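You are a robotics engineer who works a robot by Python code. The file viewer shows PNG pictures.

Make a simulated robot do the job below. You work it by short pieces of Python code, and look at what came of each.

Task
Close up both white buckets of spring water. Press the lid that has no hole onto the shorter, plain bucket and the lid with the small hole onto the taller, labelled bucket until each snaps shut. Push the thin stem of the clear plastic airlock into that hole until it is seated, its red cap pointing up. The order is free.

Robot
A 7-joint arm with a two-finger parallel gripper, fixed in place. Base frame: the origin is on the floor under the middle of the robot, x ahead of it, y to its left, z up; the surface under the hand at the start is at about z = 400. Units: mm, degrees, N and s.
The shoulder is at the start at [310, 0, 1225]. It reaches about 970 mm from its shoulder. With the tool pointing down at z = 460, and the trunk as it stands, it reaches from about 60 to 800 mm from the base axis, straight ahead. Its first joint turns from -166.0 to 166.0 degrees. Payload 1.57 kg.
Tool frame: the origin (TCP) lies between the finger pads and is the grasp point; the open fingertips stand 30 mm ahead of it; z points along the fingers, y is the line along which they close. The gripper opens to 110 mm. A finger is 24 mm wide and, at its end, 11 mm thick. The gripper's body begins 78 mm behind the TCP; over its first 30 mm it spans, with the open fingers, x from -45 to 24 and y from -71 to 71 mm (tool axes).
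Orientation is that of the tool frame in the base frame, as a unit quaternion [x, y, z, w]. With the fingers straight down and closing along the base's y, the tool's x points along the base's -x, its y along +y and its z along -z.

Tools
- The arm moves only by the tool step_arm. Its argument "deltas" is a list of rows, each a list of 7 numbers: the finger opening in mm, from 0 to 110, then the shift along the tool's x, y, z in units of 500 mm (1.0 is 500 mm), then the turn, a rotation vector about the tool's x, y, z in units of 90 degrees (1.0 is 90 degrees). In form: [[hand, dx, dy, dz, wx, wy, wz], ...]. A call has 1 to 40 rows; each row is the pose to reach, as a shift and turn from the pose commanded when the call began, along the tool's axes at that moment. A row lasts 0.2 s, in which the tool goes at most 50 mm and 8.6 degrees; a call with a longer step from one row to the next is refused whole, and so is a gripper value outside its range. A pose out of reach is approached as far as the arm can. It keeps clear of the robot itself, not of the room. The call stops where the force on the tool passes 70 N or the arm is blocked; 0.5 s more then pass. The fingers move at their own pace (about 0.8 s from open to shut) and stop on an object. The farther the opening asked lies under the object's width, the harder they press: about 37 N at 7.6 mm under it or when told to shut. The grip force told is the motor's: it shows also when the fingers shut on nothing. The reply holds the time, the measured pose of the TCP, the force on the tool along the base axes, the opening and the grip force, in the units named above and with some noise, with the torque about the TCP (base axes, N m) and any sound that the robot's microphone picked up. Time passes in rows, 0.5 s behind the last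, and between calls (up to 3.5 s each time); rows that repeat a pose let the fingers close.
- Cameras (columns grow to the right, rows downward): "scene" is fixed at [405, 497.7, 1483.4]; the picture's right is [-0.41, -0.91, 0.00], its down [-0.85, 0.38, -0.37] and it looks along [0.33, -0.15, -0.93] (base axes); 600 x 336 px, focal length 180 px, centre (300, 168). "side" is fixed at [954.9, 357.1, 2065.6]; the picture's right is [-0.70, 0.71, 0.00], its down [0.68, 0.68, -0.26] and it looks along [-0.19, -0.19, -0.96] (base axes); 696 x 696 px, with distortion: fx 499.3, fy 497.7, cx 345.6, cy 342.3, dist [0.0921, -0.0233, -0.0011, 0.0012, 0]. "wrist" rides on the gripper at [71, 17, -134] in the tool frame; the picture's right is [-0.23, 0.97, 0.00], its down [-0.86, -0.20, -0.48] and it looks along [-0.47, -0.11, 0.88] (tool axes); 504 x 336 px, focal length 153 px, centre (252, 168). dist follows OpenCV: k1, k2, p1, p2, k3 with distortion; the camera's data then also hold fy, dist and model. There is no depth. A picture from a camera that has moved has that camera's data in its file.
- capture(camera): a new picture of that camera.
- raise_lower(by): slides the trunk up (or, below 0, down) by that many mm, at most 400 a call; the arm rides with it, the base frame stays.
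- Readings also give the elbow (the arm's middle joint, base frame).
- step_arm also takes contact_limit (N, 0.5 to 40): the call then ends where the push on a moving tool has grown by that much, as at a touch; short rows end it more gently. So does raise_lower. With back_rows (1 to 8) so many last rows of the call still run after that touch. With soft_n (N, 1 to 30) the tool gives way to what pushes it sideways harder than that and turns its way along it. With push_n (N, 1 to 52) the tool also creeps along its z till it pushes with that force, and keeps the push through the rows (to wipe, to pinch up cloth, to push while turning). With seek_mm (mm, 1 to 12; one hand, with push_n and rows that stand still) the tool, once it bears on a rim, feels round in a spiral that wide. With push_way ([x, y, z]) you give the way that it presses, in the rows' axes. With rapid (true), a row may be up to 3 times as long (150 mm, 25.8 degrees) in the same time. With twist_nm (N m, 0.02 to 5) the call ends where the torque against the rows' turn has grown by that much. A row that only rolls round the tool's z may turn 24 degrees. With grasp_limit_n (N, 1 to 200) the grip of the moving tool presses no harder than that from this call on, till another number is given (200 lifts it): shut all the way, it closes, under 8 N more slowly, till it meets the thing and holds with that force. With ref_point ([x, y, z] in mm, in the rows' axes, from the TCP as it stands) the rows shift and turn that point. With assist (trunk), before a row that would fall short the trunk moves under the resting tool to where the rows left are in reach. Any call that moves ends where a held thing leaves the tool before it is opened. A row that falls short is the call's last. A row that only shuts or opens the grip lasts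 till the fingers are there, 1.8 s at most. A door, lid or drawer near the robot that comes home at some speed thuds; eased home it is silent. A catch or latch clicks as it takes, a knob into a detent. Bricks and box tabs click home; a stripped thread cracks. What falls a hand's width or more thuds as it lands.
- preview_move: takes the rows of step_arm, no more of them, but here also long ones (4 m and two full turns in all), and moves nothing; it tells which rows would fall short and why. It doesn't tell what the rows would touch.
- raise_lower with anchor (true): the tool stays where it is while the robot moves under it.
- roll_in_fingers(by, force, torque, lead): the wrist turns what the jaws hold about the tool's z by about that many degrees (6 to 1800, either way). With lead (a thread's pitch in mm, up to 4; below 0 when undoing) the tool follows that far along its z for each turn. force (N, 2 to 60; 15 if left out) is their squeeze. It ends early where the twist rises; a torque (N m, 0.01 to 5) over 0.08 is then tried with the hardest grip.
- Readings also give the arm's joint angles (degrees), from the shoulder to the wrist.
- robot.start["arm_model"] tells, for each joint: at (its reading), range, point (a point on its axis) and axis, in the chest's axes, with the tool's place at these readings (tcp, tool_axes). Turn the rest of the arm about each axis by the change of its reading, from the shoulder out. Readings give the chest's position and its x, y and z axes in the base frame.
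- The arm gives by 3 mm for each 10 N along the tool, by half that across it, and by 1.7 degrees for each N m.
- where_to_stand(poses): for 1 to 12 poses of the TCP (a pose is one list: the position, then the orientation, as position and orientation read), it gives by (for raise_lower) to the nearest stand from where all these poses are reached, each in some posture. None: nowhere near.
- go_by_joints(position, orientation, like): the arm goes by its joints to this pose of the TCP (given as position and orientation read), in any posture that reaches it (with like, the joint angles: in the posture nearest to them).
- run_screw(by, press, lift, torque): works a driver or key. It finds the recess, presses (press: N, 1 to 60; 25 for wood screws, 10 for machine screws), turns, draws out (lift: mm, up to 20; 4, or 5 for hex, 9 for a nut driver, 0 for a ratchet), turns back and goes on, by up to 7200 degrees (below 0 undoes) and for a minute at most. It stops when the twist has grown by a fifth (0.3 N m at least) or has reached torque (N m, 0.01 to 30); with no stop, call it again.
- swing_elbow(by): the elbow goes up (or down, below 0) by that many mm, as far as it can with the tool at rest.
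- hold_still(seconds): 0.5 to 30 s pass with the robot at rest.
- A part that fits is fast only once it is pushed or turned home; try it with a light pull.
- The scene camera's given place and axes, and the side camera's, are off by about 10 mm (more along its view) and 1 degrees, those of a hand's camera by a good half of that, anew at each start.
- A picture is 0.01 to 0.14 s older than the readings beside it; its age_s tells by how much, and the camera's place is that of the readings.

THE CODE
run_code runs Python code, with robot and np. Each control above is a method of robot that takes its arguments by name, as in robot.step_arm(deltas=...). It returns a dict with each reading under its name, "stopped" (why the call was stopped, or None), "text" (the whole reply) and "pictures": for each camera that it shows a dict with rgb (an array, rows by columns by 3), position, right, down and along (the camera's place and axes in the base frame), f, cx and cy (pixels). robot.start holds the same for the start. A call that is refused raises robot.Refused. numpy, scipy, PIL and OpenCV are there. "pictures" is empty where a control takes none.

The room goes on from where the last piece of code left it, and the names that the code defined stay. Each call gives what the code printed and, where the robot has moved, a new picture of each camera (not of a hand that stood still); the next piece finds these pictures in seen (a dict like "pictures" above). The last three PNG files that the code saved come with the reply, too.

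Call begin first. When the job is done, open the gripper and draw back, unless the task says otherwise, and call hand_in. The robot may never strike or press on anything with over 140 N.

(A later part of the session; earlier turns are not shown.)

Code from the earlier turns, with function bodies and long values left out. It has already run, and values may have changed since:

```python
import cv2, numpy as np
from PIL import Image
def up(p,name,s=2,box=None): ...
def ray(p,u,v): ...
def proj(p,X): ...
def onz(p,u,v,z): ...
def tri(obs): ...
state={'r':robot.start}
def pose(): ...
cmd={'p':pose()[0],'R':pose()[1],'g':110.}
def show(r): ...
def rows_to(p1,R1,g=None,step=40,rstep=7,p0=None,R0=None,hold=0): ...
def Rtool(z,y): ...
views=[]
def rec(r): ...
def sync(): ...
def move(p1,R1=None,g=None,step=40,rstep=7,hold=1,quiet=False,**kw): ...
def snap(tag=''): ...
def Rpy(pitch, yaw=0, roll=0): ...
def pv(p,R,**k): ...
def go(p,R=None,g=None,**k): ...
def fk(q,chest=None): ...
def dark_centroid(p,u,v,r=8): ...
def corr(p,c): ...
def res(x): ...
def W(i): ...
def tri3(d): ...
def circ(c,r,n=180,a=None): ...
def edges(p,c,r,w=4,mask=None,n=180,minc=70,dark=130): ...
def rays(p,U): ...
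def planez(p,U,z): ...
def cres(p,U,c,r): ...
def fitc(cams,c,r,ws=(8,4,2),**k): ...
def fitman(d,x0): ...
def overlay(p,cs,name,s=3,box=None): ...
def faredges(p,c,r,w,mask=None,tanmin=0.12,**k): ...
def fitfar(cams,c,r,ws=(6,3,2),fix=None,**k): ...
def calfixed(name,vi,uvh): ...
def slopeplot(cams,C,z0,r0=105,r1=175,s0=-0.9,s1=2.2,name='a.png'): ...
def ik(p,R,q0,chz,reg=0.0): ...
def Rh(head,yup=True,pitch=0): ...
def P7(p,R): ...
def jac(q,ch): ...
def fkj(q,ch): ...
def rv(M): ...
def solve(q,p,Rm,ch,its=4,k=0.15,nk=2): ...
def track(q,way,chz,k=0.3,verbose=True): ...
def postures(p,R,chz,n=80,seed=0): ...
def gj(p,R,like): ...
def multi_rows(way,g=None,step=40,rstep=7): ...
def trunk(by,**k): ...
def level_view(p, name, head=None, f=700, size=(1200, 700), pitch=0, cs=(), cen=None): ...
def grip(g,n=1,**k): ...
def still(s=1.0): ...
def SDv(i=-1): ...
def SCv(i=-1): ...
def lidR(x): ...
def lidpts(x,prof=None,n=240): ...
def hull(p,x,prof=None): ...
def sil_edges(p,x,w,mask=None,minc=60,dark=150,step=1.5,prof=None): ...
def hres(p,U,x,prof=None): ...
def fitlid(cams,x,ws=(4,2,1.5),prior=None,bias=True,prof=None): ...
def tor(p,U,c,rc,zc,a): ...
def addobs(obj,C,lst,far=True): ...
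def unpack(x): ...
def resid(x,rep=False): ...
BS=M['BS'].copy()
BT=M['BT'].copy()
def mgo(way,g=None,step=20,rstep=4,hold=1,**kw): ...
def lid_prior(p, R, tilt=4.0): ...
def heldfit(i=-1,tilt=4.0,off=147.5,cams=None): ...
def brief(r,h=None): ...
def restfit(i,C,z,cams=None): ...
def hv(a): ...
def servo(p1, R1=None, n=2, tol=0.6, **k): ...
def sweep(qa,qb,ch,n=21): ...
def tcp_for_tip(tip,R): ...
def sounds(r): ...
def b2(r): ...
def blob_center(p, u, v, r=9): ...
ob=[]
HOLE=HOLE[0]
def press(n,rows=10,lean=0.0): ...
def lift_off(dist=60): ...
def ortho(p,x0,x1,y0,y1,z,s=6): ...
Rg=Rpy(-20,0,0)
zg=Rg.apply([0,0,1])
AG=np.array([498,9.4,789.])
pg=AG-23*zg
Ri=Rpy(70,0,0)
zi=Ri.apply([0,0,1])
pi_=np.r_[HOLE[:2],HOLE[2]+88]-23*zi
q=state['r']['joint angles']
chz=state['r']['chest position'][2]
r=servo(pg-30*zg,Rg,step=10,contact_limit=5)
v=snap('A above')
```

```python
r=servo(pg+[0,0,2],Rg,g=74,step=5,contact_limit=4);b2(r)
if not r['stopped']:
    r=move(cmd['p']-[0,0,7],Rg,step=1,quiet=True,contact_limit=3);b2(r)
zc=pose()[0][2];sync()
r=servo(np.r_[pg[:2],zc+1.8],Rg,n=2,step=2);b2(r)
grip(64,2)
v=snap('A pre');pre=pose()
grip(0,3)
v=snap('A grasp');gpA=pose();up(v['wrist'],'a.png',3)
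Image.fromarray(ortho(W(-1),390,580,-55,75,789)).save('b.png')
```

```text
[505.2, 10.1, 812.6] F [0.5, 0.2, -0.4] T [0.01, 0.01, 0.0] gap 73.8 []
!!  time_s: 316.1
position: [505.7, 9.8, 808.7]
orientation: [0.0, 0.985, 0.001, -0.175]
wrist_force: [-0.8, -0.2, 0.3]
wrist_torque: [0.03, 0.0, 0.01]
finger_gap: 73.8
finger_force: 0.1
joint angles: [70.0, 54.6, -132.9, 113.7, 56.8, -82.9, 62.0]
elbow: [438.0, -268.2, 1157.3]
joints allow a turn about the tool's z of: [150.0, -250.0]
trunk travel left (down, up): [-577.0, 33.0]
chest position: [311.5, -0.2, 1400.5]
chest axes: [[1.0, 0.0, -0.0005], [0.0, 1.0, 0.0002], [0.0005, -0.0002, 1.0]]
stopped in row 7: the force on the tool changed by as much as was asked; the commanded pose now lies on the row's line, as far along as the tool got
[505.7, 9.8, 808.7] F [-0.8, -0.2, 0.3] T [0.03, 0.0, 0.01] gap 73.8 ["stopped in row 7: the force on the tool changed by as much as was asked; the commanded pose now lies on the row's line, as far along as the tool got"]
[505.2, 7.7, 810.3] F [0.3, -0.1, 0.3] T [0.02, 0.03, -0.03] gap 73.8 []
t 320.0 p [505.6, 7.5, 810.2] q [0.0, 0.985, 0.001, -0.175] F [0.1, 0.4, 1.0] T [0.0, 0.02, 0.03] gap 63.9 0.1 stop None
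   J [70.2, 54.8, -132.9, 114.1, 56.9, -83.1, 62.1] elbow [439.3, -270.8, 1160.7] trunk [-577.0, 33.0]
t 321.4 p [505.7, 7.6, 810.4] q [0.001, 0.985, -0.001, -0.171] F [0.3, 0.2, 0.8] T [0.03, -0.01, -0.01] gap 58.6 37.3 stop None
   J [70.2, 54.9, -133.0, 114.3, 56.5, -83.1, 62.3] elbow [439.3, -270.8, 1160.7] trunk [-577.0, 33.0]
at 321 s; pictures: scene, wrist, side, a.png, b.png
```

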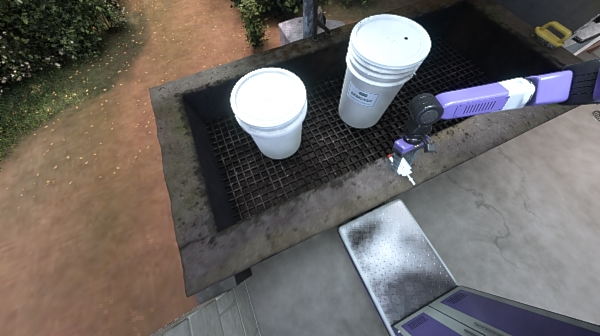

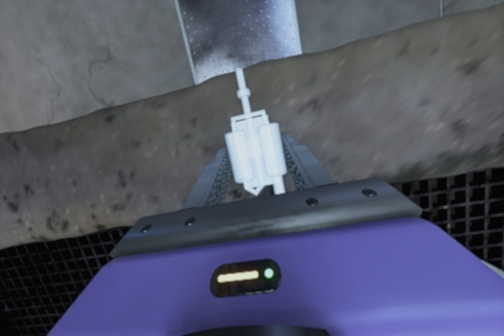

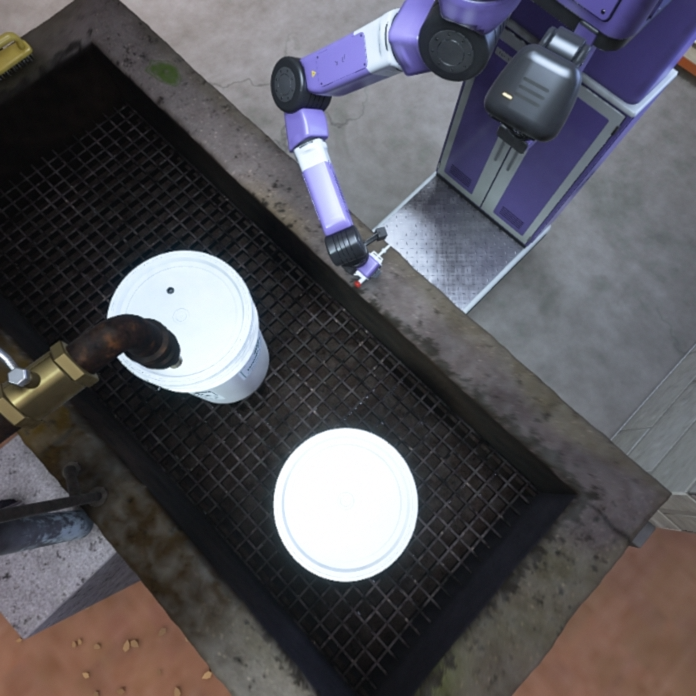

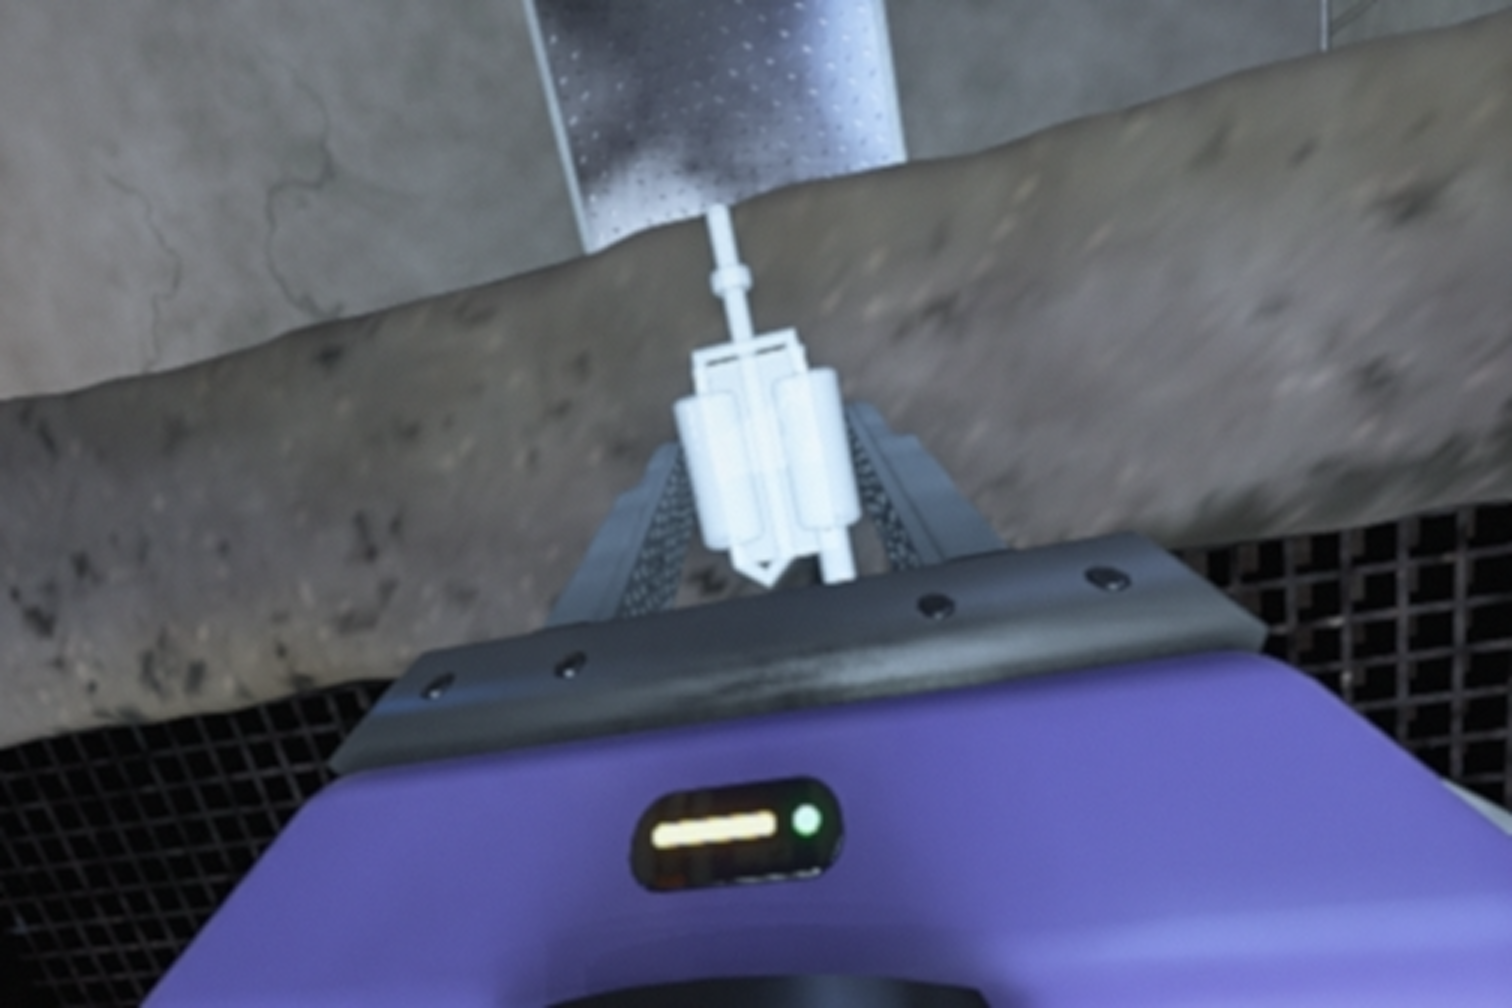

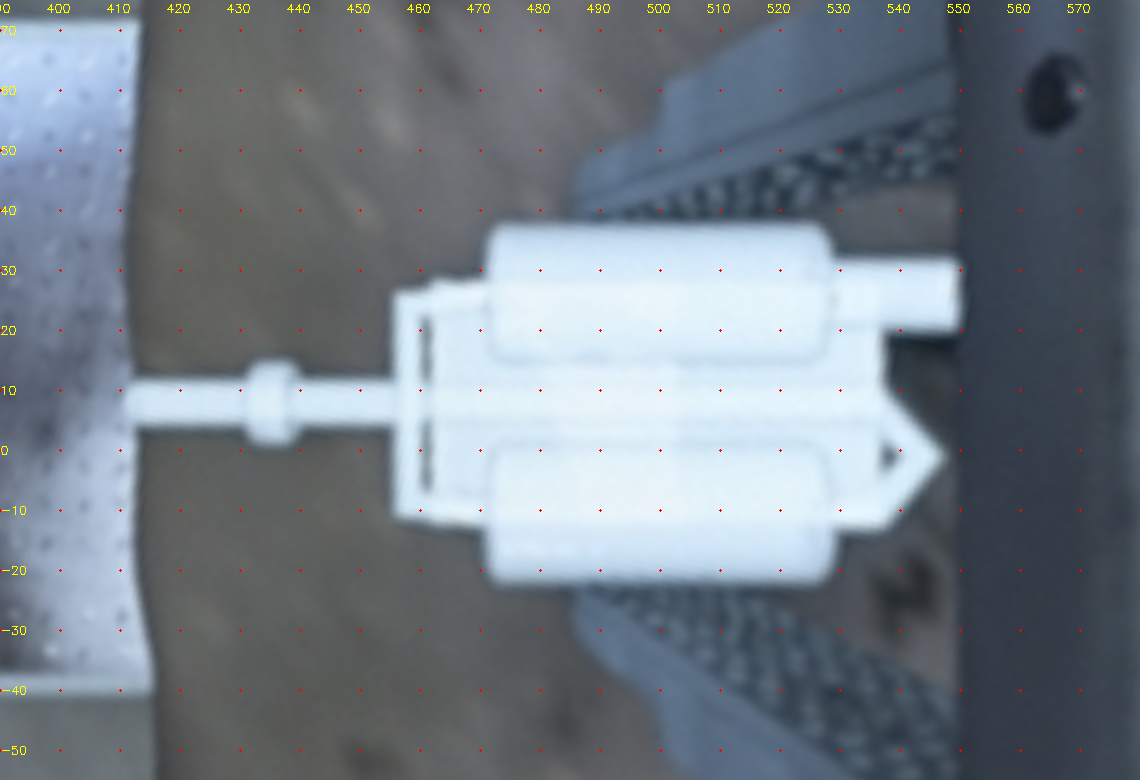

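```python
tipT=gpA[1].inv().apply(np.array([411.5,7.8,788.7])-gpA[0]);axT=gpA[1].inv().apply([-1,0,0]);print(tipT,axT)
iG=len(views)-1
r=move(cmd['p']+[0,0,20],step=4,hold=2,quiet=True);b2(r)
v=snap('A lift')
r=move(cmd['p']+[0,0,90],step=15,hold=2,quiet=True);b2(r)
v=snap('A lift2')
def crop(i,box=(205,55,315,205),s=5): return cv2.resize(np.ascontiguousarray(views[i]['wrist']['rgb'][box[1]:box[3],box[0]:box[2]]),None,fx=s,fy=s,interpolation=cv2.INTER_CUBIC)
Image.fromarray(np.hstack([crop(iG),crop(-2),crop(-1)])).save('a.png')
```

```text
[81.37441079  0.09675707 52.18012943] [ 0.94148487 -0.00162887  0.33705131]
[505.9, 8.9, 830.5] F [-0.2, 0.1, 0.0] T [0.0, 0.0, -0.04] gap 58.6 []
[504.0, 10.2, 919.4] F [-0.3, 0.6, -0.4] T [0.0, -0.02, 0.0] gap 58.6 []
at 325 s; pictures: scene, wrist, side, a.png
```

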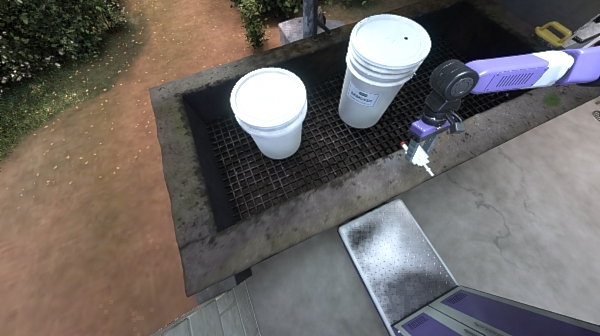

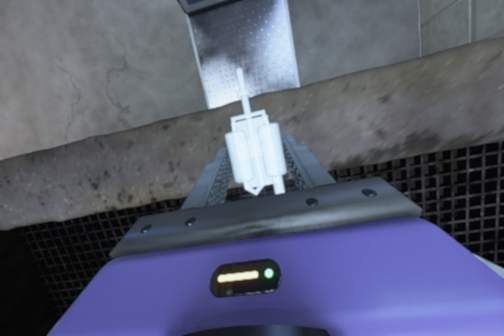

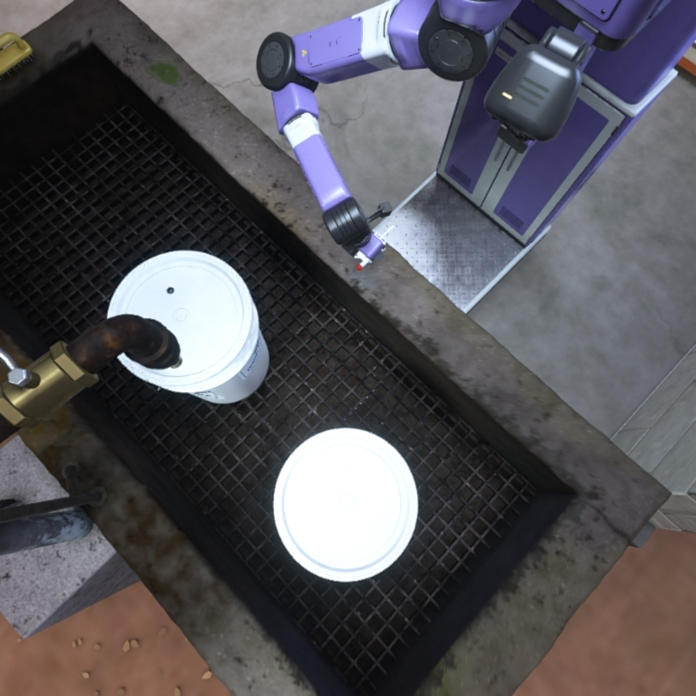

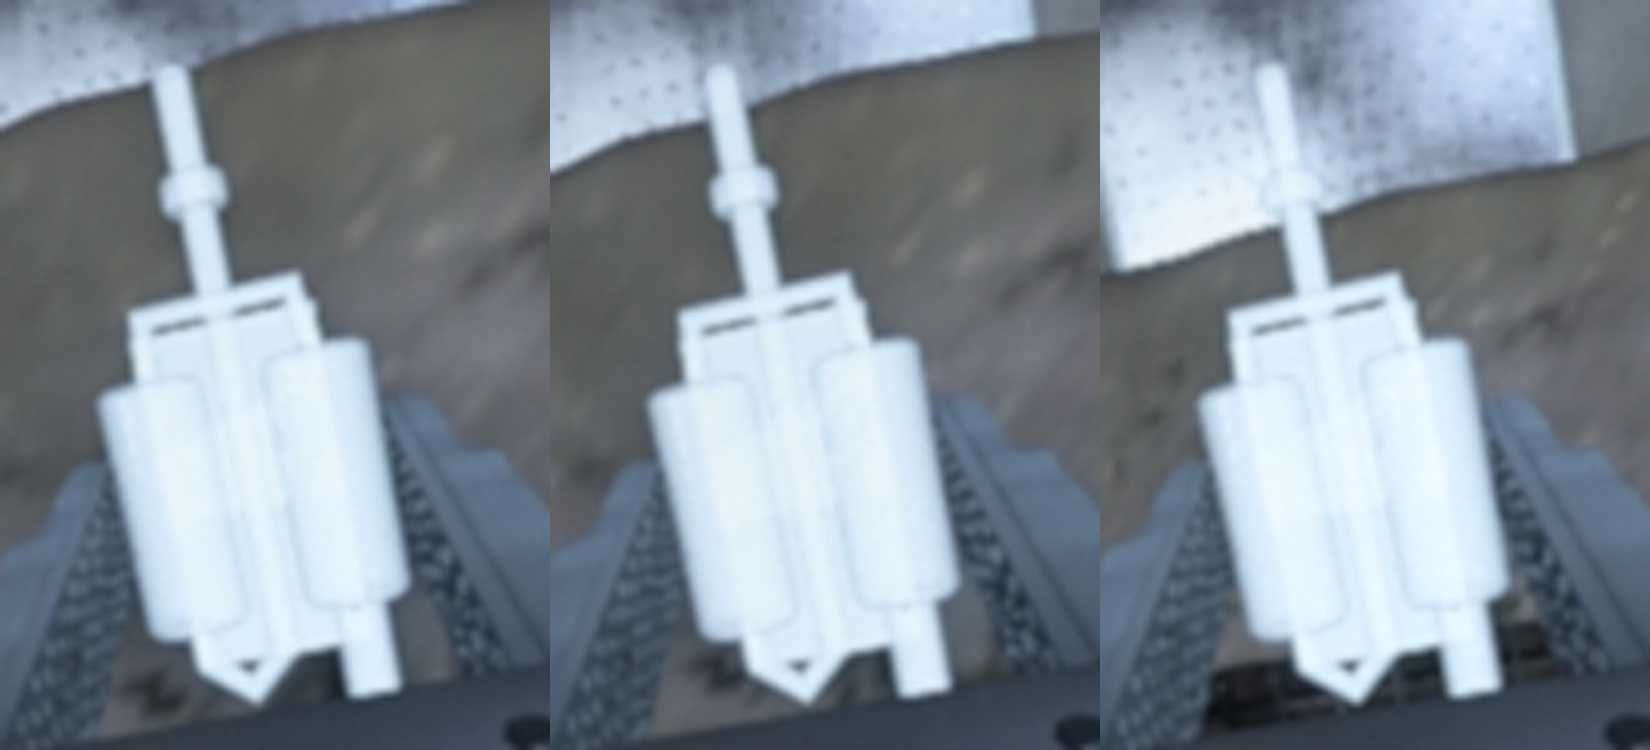

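```python
Ri=Rpy(70.3,0,0);print(Ri.apply(axT))
def tcp_air(tip): return np.array(tip,float)-Ri.apply(tipT)
mgo([([690,-150,1060],Rpy(25,0,0)),([800,-207,1140],Ri)],step=25,rstep=5)
v=snap('A upright');up(v['wrist'],'a.png',3)
sync()
mgo([(tcp_air(HOLE+[0,0,35]),Ri)],step=15,hold=3)
v=snap('A over');up(v['wrist'],'b.png',6,(180,30,330,200));up(v['side'],'c.png',6,(100,220,260,360))
```

```text
[-0.0000462  -0.00162887 -0.99999867]
t 330.8 p [802.4, -205.8, 1138.8] q [-0.004, 0.818, 0.002, 0.576] F [0.0, -0.5, -0.4] T [0.03, -0.01, -0.01] gap 58.6 36.8 stop None
   J [107.0, 58.2, -105.9, 129.3, 16.7, -36.9, 41.3] elbow [252.3, -314.2, 1189.6] trunk [-577.0, 33.0]
   err [ 2.4  1.2 -1.2] [-0.08 -0.    0.51]
t 332.9 p [903.9, -207.1, 1124.7] q [0.0, 0.817, -0.001, 0.576] F [0.1, 0.3, -0.8] T [0.01, -0.01, 0.01] gap 58.6 36.9 stop None
   J [89.3, 55.7, -96.5, 113.2, 16.0, -36.1, 42.4] elbow [350.1, -313.9, 1181.6] trunk [-577.0, 33.0]
   err [-2.3  0.6  1.2] [-0.09 -0.07 -0.07]
at 333 s; pictures: scene, wrist, side, a.png, b.png, c.png
```

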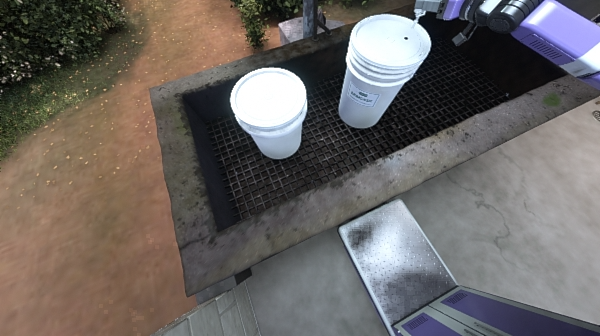

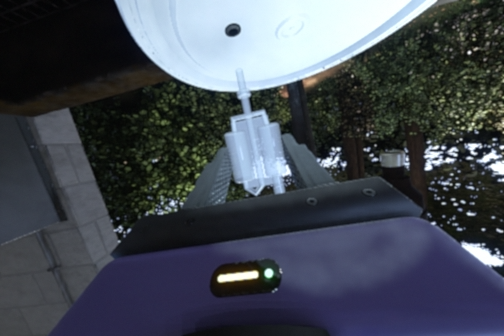

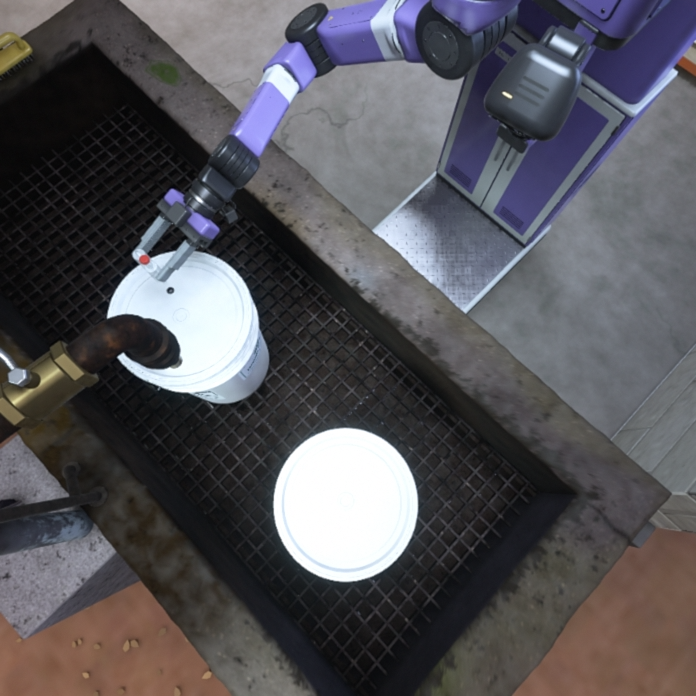

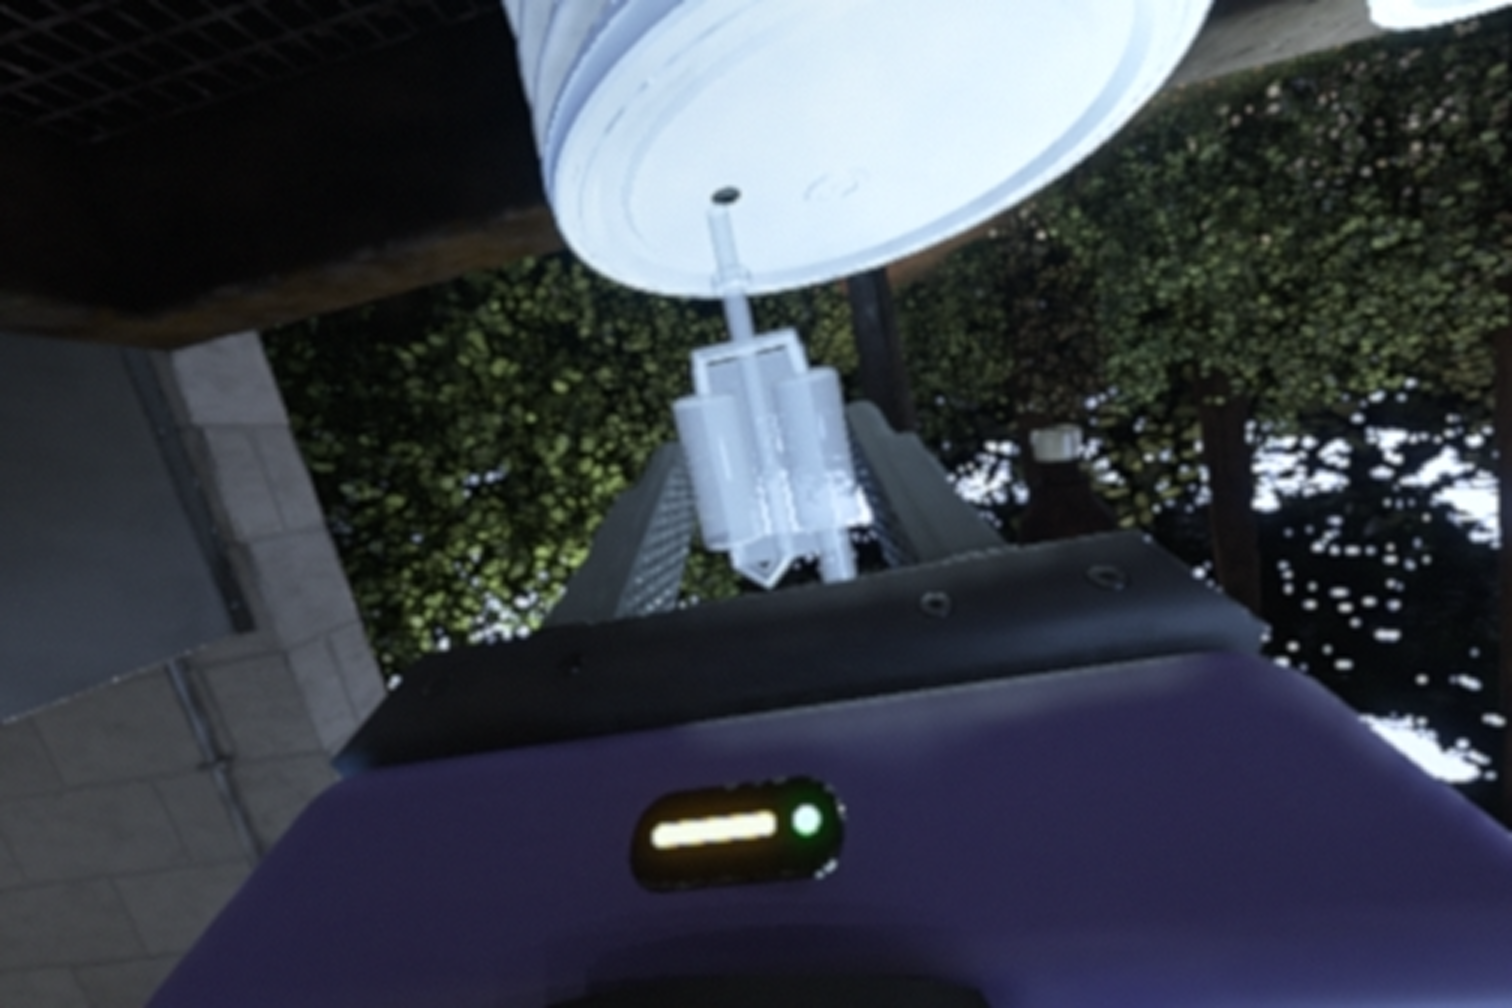

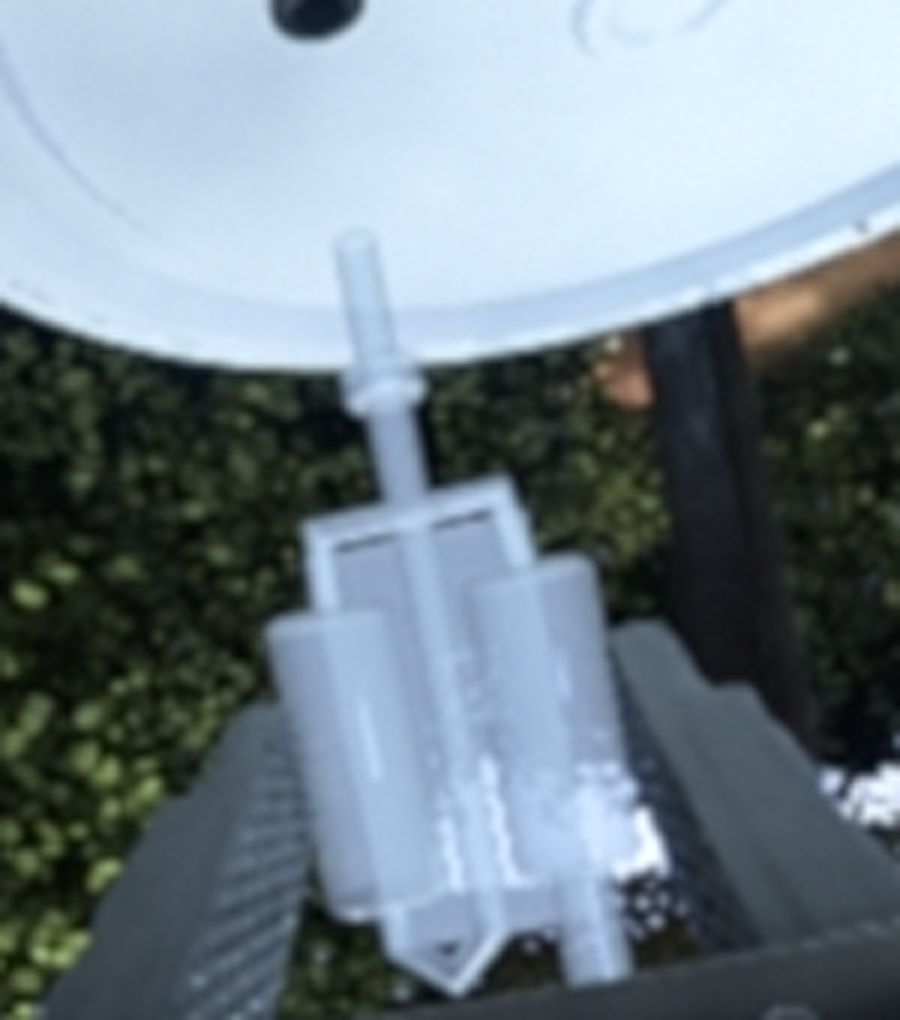

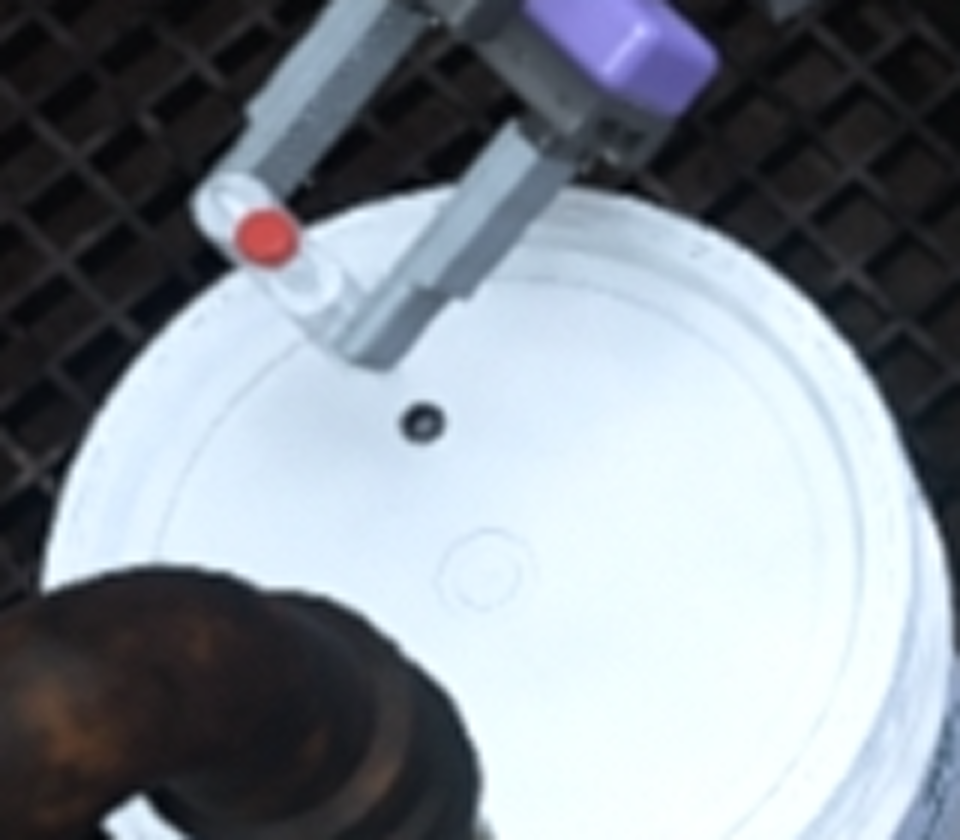

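```python
def holeobs(i,cam=None):
    p=cam or W(i);u=proj(p,HOLE)[0];a,b,w1,w2=blob_center(p,u[0],u[1],11 if cam is None else 6);print(i,'pred',u.round(1),'seen',round(a,1),round(b,1),round(w1,1),round(w2,1));return (p,a,b)
o1=holeobs(-1)
H2=tri(ob+[o1]);print(H2);print('on plane',planez(o1[0],np.array([o1[1:]]),HOLE[2]))
HOLE=H2[0]
state['bias']=np.array([2.,-0.5,-1])
r=servo(tcp_air(HOLE+[0,0,12]),Ri,step=5,contact_limit=3);b2(r)
v=snap('A 12');o2=holeobs(-1);print(tri(ob+[o1,o2]),planez(o2[0],np.array([o2[1:]]),HOLE[2]))
def airview(i,name):
    p,R=views[i]['p'],views[i]['R'];tip=p+R.apply(tipT);print('tip',tip.round(1),'off',(tip-HOLE).round(1))
    level_view(W(i),name,cen=HOLE+[0,0,15],f=1800,size=(700,700),cs=[[HOLE],[tip],[np.r_[tip[:2],HOLE[2]]]])
airview(-1,'a.png')
```

```text
-1 pred [232.   30.8] seen 232.9 30.1 12.4 15.6
(array([ 928.2, -207.3,  993.9]), [array([0.2, 0.3]), array([ 0.2, -0.3]), array([ 0.5, -0.2]), array([-0.6,  0.3])])
on plane [[ 927.3565633  -206.53961023  994.3       ]]
[906.5, -207.2, 1099.8] F [0.4, 0.2, 0.3] T [-0.01, 0.02, 0.02] gap 58.6 []
-1 pred [237.9  57.7] seen 237.8 55.1 9.9 15.4
(array([ 928.8, -207.1,  992.7]), [array([0.3, 0.2]), array([ 0. , -0.4]), array([ 0.5, -0.7]), array([-0.6, -0.6]), array([0.1, 1.7])]) [[ 923.66760834 -206.60025572  993.9       ]]
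tip [ 928.3 -207.3 1005.6] off [ 0.1  0.  11.7]
at 337 s; pictures: scene, wrist, side, a.png
```

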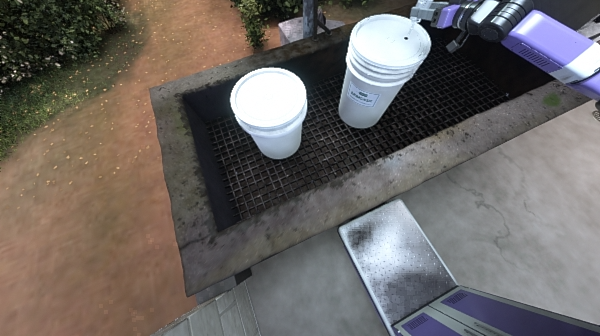

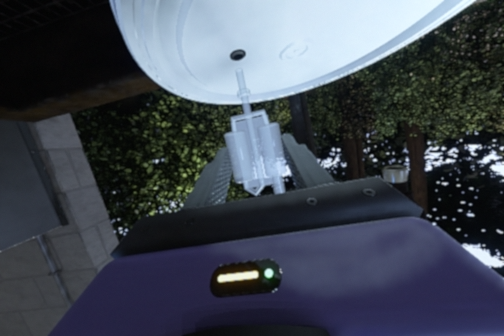

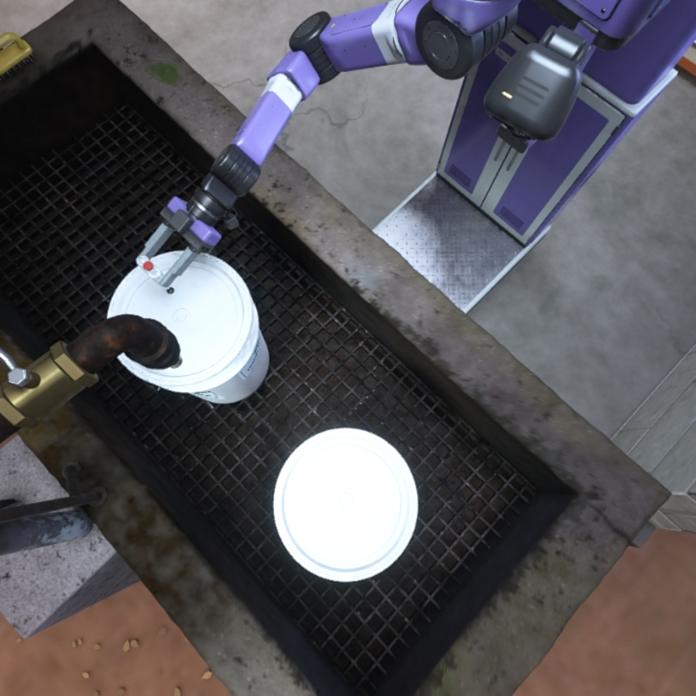

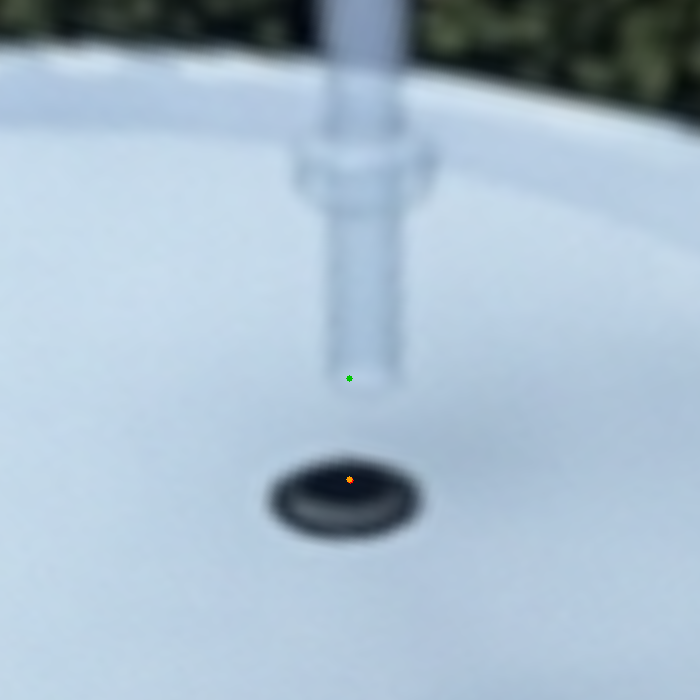

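```python
w0=views[iG]['wrist'];Mc=np.c_[w0['right'],w0['down'],w0['along']]
def camframe(p):
    Mx=np.c_[p['right'],p['down'],p['along']];return np.array(p['position']),Mx
# stem tip and collar in the (corrected) camera frame, from the picture at the grip
c0,M0=camframe(W(iG));tipC=M0.T@(np.array([411.5,7.8,788.7])-c0)
def tipworld(i):
    c,Mx=camframe(W(i));return c+Mx@tipC
def airview(i,name):
    tip=tipworld(i);print('tip',tip.round(1),'off',(tip-HOLE).round(1),'by reading',(views[i]['p']+views[i]['R'].apply(tipT)-HOLE).round(1),'age',views[i]['wrist'].get('age_s'))
    level_view(W(i),name,cen=HOLE+[0,0,15],f=1800,size=(700,700),cs=[[HOLE],[tip],[np.r_[tip[:2],HOLE[2]]]])
airview(-1,'a.png')
still(1.5);v=snap('A 12b');o2=holeobs(-1);airview(-1,'b.png')
still(1.0);v=snap('A 12c');o3=holeobs(-1);airview(-1,'c.png')
print(tri(ob+[o1,o2,o3]))
```

```text
tip [ 928.1 -208.8 1004.4] off [-0.1 -1.5 10.5] by reading [ 0.1  0.  11.7] age 0.098
t 338.2 p [906.5, -207.2, 1099.7] q [0.0, 0.817, -0.001, 0.576] F [0.8, -0.1, -0.2] T [0.02, 0.05, 0.02] gap 58.6 37.0 stop None
   J [89.4, 53.4, -97.8, 110.4, 13.9, -33.5, 41.8] elbow [348.8, -300.6, 1171.7] trunk [-577.0, 33.0]
-1 pred [237.9  57.8] seen 237.8 55.1 9.9 15.4
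tip [ 928.  -208.8 1004.4] off [-0.2 -1.5 10.5] by reading [ 0.1  0.  11.6] age 0.071
t 339.2 p [906.5, -207.2, 1099.8] q [0.0, 0.817, -0.001, 0.576] F [0.3, 0.8, -0.3] T [-0.01, 0.01, 0.02] gap 58.6 37.4 stop None
   J [89.4, 53.4, -97.8, 110.4, 13.9, -33.5, 41.8] elbow [348.8, -300.6, 1171.7] trunk [-577.0, 33.0]
-1 pred [237.9  57.8] seen 237.8 55.1 9.9 15.4
tip [ 928.1 -208.8 1004.4] off [-0.1 -1.5 10.5] by reading [ 0.1  0.  11.7] age 0.076
(array([ 929.1, -207.1,  992.2]), [array([0.3, 0.2]), array([-0.1, -0.5]), array([ 0.5, -0.9]), array([-0.6, -1. ]), array([0.1, 1.3]), array([0.1, 1.2])])
at 339 s; pictures: scene, wrist, side, a.png, b.png, c.png
```

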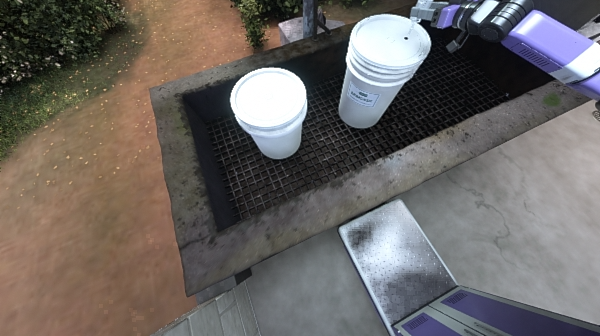

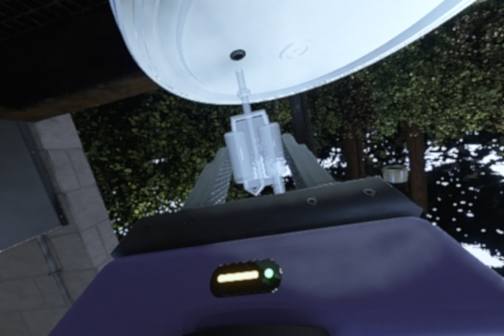

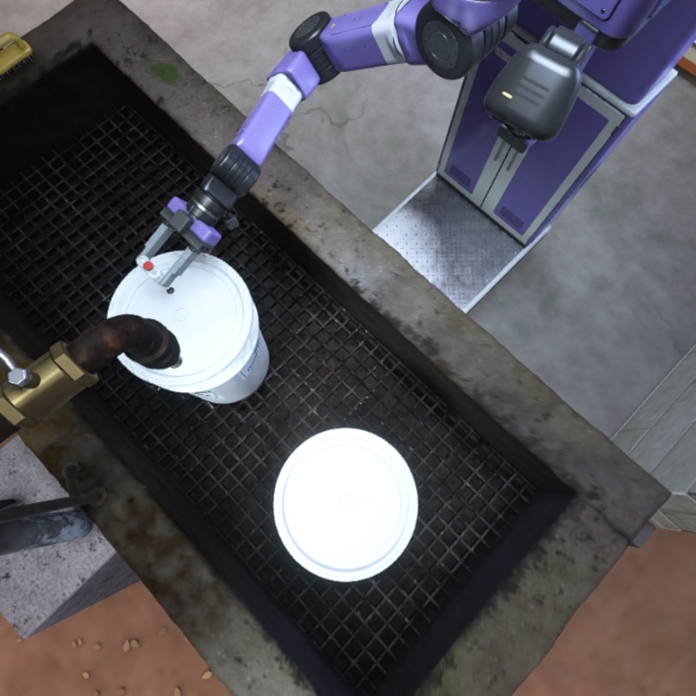

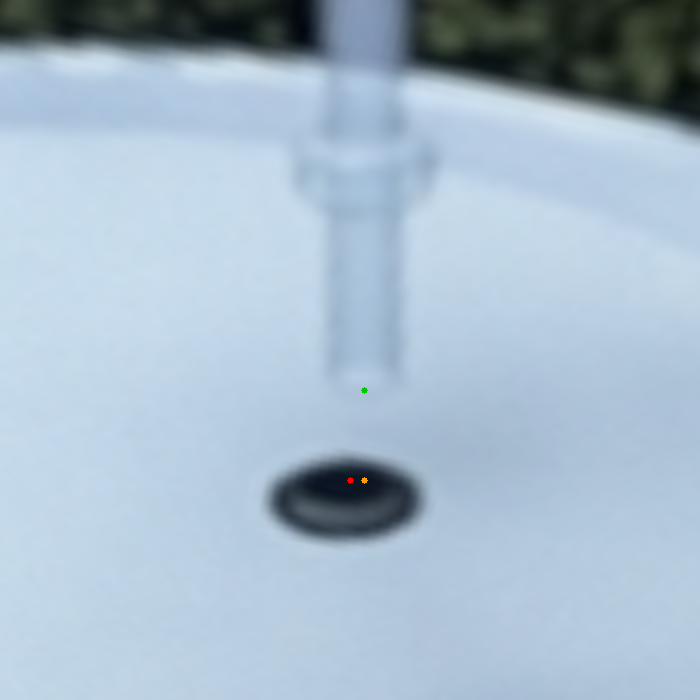

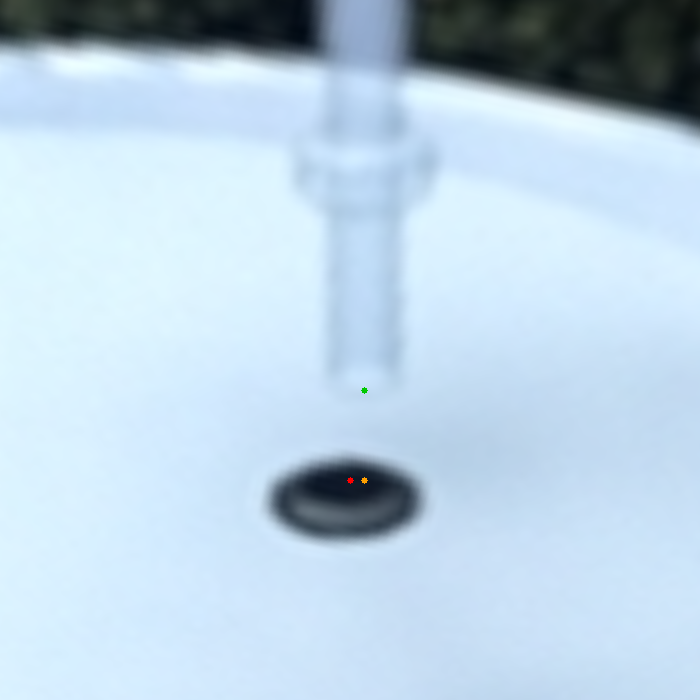

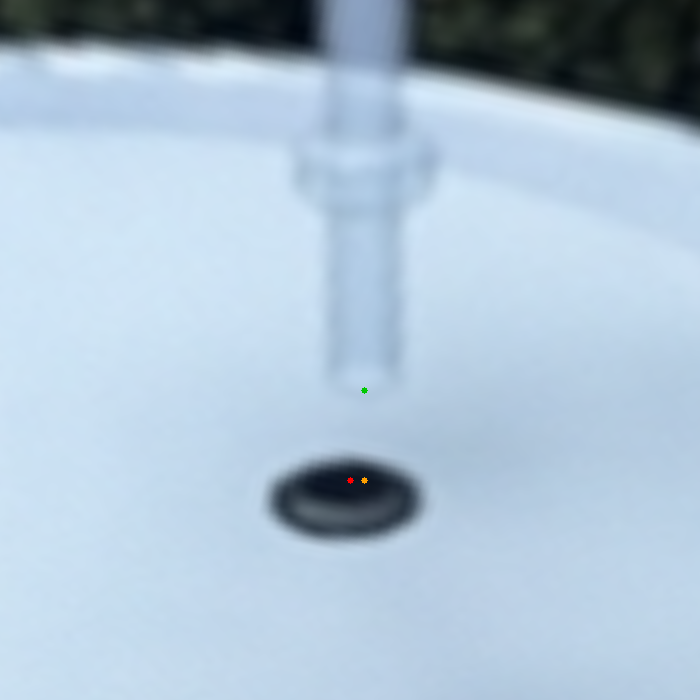

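```python
def redc(p,u,v,r=8):
    u0,v0=int(u),int(v);w=p['rgb'][v0-r:v0+r+1,u0-r:u0+r+1].astype(float);m=np.clip(w[:,:,0]-(w[:,:,1]+w[:,:,2])/2-25,0,70)
    yy,xx=np.mgrid[-r:r+1,-r:r+1];return u0+.5+(m*xx).sum()/m.sum(),v0+.5+(m*yy).sum()/m.sum()
def ony(p,u,v,y):
    o,d=ray(p,u,v);return o+d*(y-o[1])/d[1]
iH=[i for i,v in enumerate(views) if v['tag']=='A over'][0]
hs=holeobs(iH,SDv(iH));hS=ony(*hs,-207.2);print('hole by side',hS.round(2))
def sidecheck(i):
    tip=tipworld(i);capw=tip+[0,18.5,148];u=proj(SDv(i),capw)[0];a,b=redc(SDv(i),*u);c=ony(SDv(i),a,b,capw[1])
    print('cap by side',c.round(1),'model',capw.round(1),'cap-hole x',(c[0]-hS[0]).round(2));return c
for i in (iH,-3,-2,-1):sidecheck(i)
# the same check when it lay on the rim
print('on rim',planez(SDv(17),np.array([redc(SDv(17),357.8,284)]),790).round(1))
def wristcheck(i,zh=993.5):
    p,a,b=holeobs(i);tip=tipworld(i);o,d=ray(p,a,b);X=o+d*(tip[0]-o[0])/d[0]
    print('hole at tip depth',X.round(1),'tip-hole y,z',(tip-X)[1:].round(2),'| on z plane',(tip-planez(p,np.array([[a,b]]),zh)[0]).round(1));return tip-X
for i in (iH,-1):wristcheck(i)
```

```text
66 pred [170.9 289.7] seen 170.4 290.5 6.3 7.1
hole by side [ 930.25 -207.2   992.74]
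cap by side [ 927.3 -190.  1177. ] model [ 926.7 -190.  1178.3] cap-hole x -2.99
cap by side [ 930.3 -190.3 1152.9] model [ 928.1 -190.3 1152.4] cap-hole x 0.05
cap by side [ 930.3 -190.3 1152.9] model [ 928.  -190.3 1152.4] cap-hole x 0.03
cap by side [ 930.3 -190.3 1152.9] model [ 928.1 -190.3 1152.4] cap-hole x 0.06
on rim [[555.   26.5 790. ]]
66 pred [232.2  30.5] seen 232.9 30.1 12.4 15.6
hole at tip depth [ 926.7 -206.5  994.7] tip-hole y,z [-2.02 35.59] | on z plane [-1.8 -1.9 36.8]
-1 pred [237.9  57.8] seen 237.8 55.1 9.9 15.4
hole at tip depth [ 928.1 -206.9  991.5] tip-hole y,z [-1.95 12.82] | on z plane [ 3.7 -2.2 10.9]
at 339 s; pictures: none, as the robot has not moved
```

```python
def rel(d,step=2,hold=3,**k):
    r=move(cmd['p']+np.array(d,float),step=step,hold=hold,quiet=True,**k);b2(r);return r
r=rel([0,2,-8.5],contact_limit=3)
for it in range(3):
    v=snap('A 4');e=wristcheck(-1);c=sidecheck(-1);dx=c[0]-hS[0]
    if abs(e[1])<0.6 and abs(dx)<0.8:break
    r=rel([-0.7*dx,-0.7*e[1],0],contact_limit=3)
airview(-1,'a.png');up(views[-1]['side'],'b.png',8,(120,240,220,320))
```

```text
[906.1, -205.5, 1091.9] F [-0.2, -0.4, -0.6] T [0.01, 0.01, 0.01] gap 58.6 []
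-1 pred [237.   67.5] seen 238.2 64.4 8.2 15.7
hole at tip depth [ 927.9 -205.4  991.6] tip-hole y,z [-0.45  4.38] | on z plane [ 3.9 -0.7  2.5]
cap by side [ 930.6 -187.4 1146.3] model [ 927.9 -187.4 1144. ] cap-hole x 0.38
tip [ 927.9 -205.9  996. ] off [-0.3  1.4  2.1] by reading [-0.3  1.7  3.8] age 0.083
at 341 s; pictures: scene, wrist, side, a.png, b.png
```

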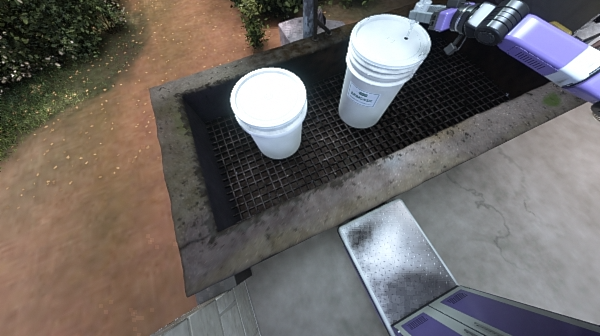

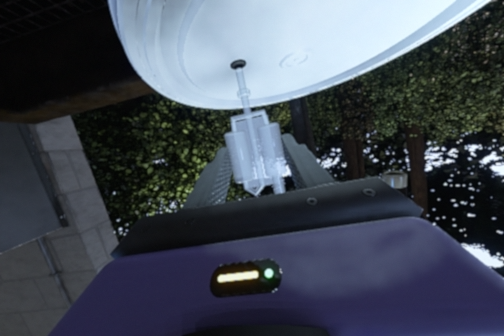

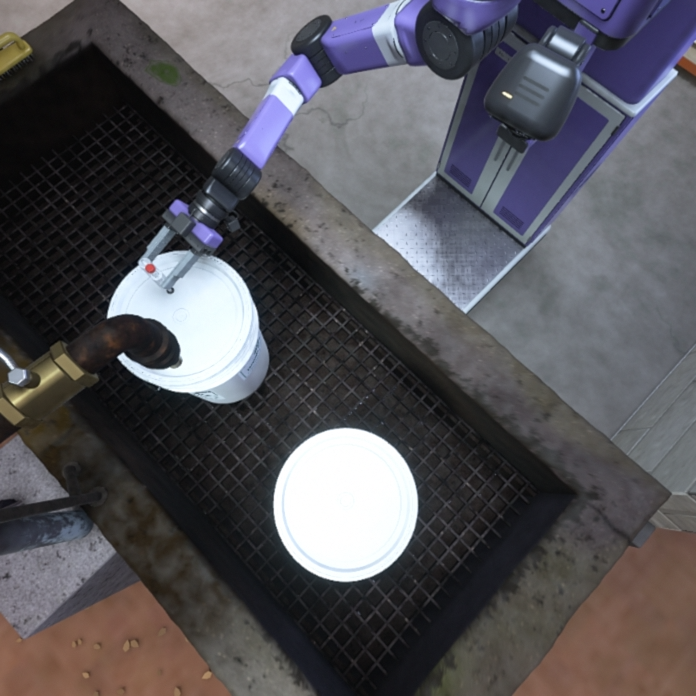

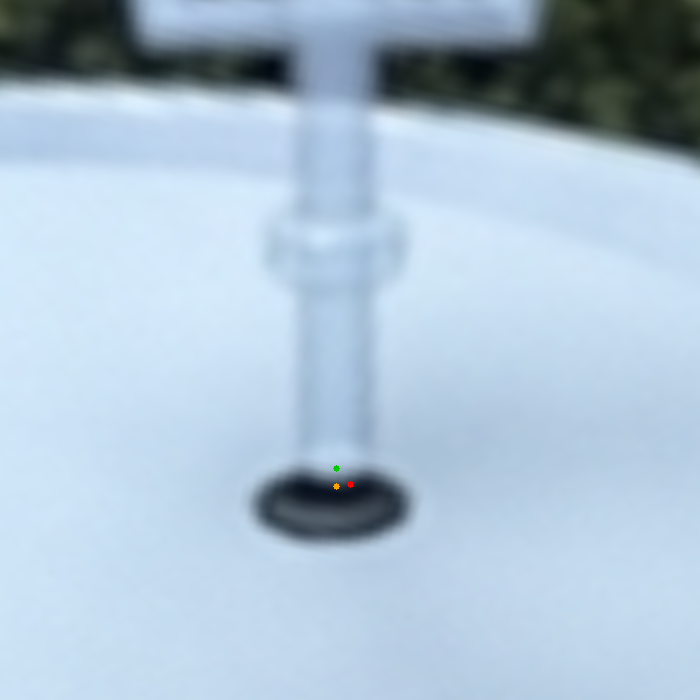

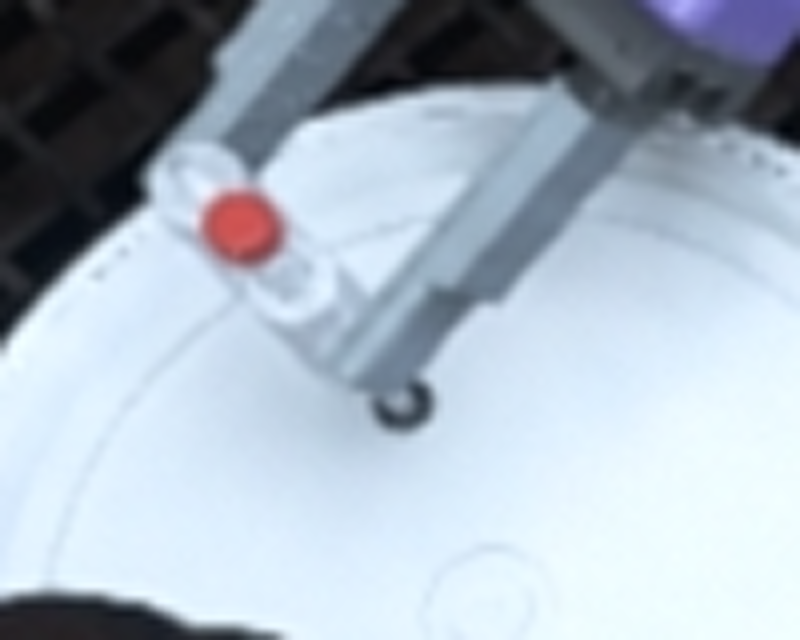

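```python
z0=pose()[0][2]
r=rel([0,0.2,-12],step=1,contact_limit=4);print('down',z0-pose()[0][2])
v=snap('A in1');airview(-1,'a.png');up(views[-1]['side'],'b.png',8,(120,240,220,320))
```

```text
!!  time_s: 343.5
position: [906.9, -204.8, 1085.6]
orientation: [0.001, 0.816, 0.001, 0.577]
wrist_force: [-0.8, -0.3, 1.4]
wrist_torque: [0.04, -0.02, 0.0]
finger_gap: 58.6
finger_force: 36.8
joint angles: [89.7, 51.6, -98.6, 109.1, 12.7, -31.8, 41.1]
elbow: [347.7, -294.7, 1159.9]
joints allow a turn about the tool's z of: [190.0, -320.0]
trunk travel left (down, up): [-577.0, 33.0]
chest position: [310.2, -0.4, 1401.6]
chest axes: [[1.0, 0.0, -0.0004], [0.0, 1.0, 0.0004], [0.0004, -0.0004, 1.0]]
stopped in row 10: the force on the tool changed by as much as was asked; the commanded pose now lies on the row's line, as far along as the tool got
[906.9, -204.8, 1085.6] F [-0.8, -0.3, 1.4] T [0.04, -0.02, 0.0] gap 58.6 ["stopped in row 10: the force on the tool changed by as much as was asked; the commanded pose now lies on the row's line, as far along as the tool got"]
down 6.300000000000182
tip [ 928.4 -205.6  990.7] off [ 0.2  1.7 -3.2] by reading [ 0.8  2.8 -2.4] age 0.084
at 344 s; pictures: scene, wrist, side, a.png, b.png
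```

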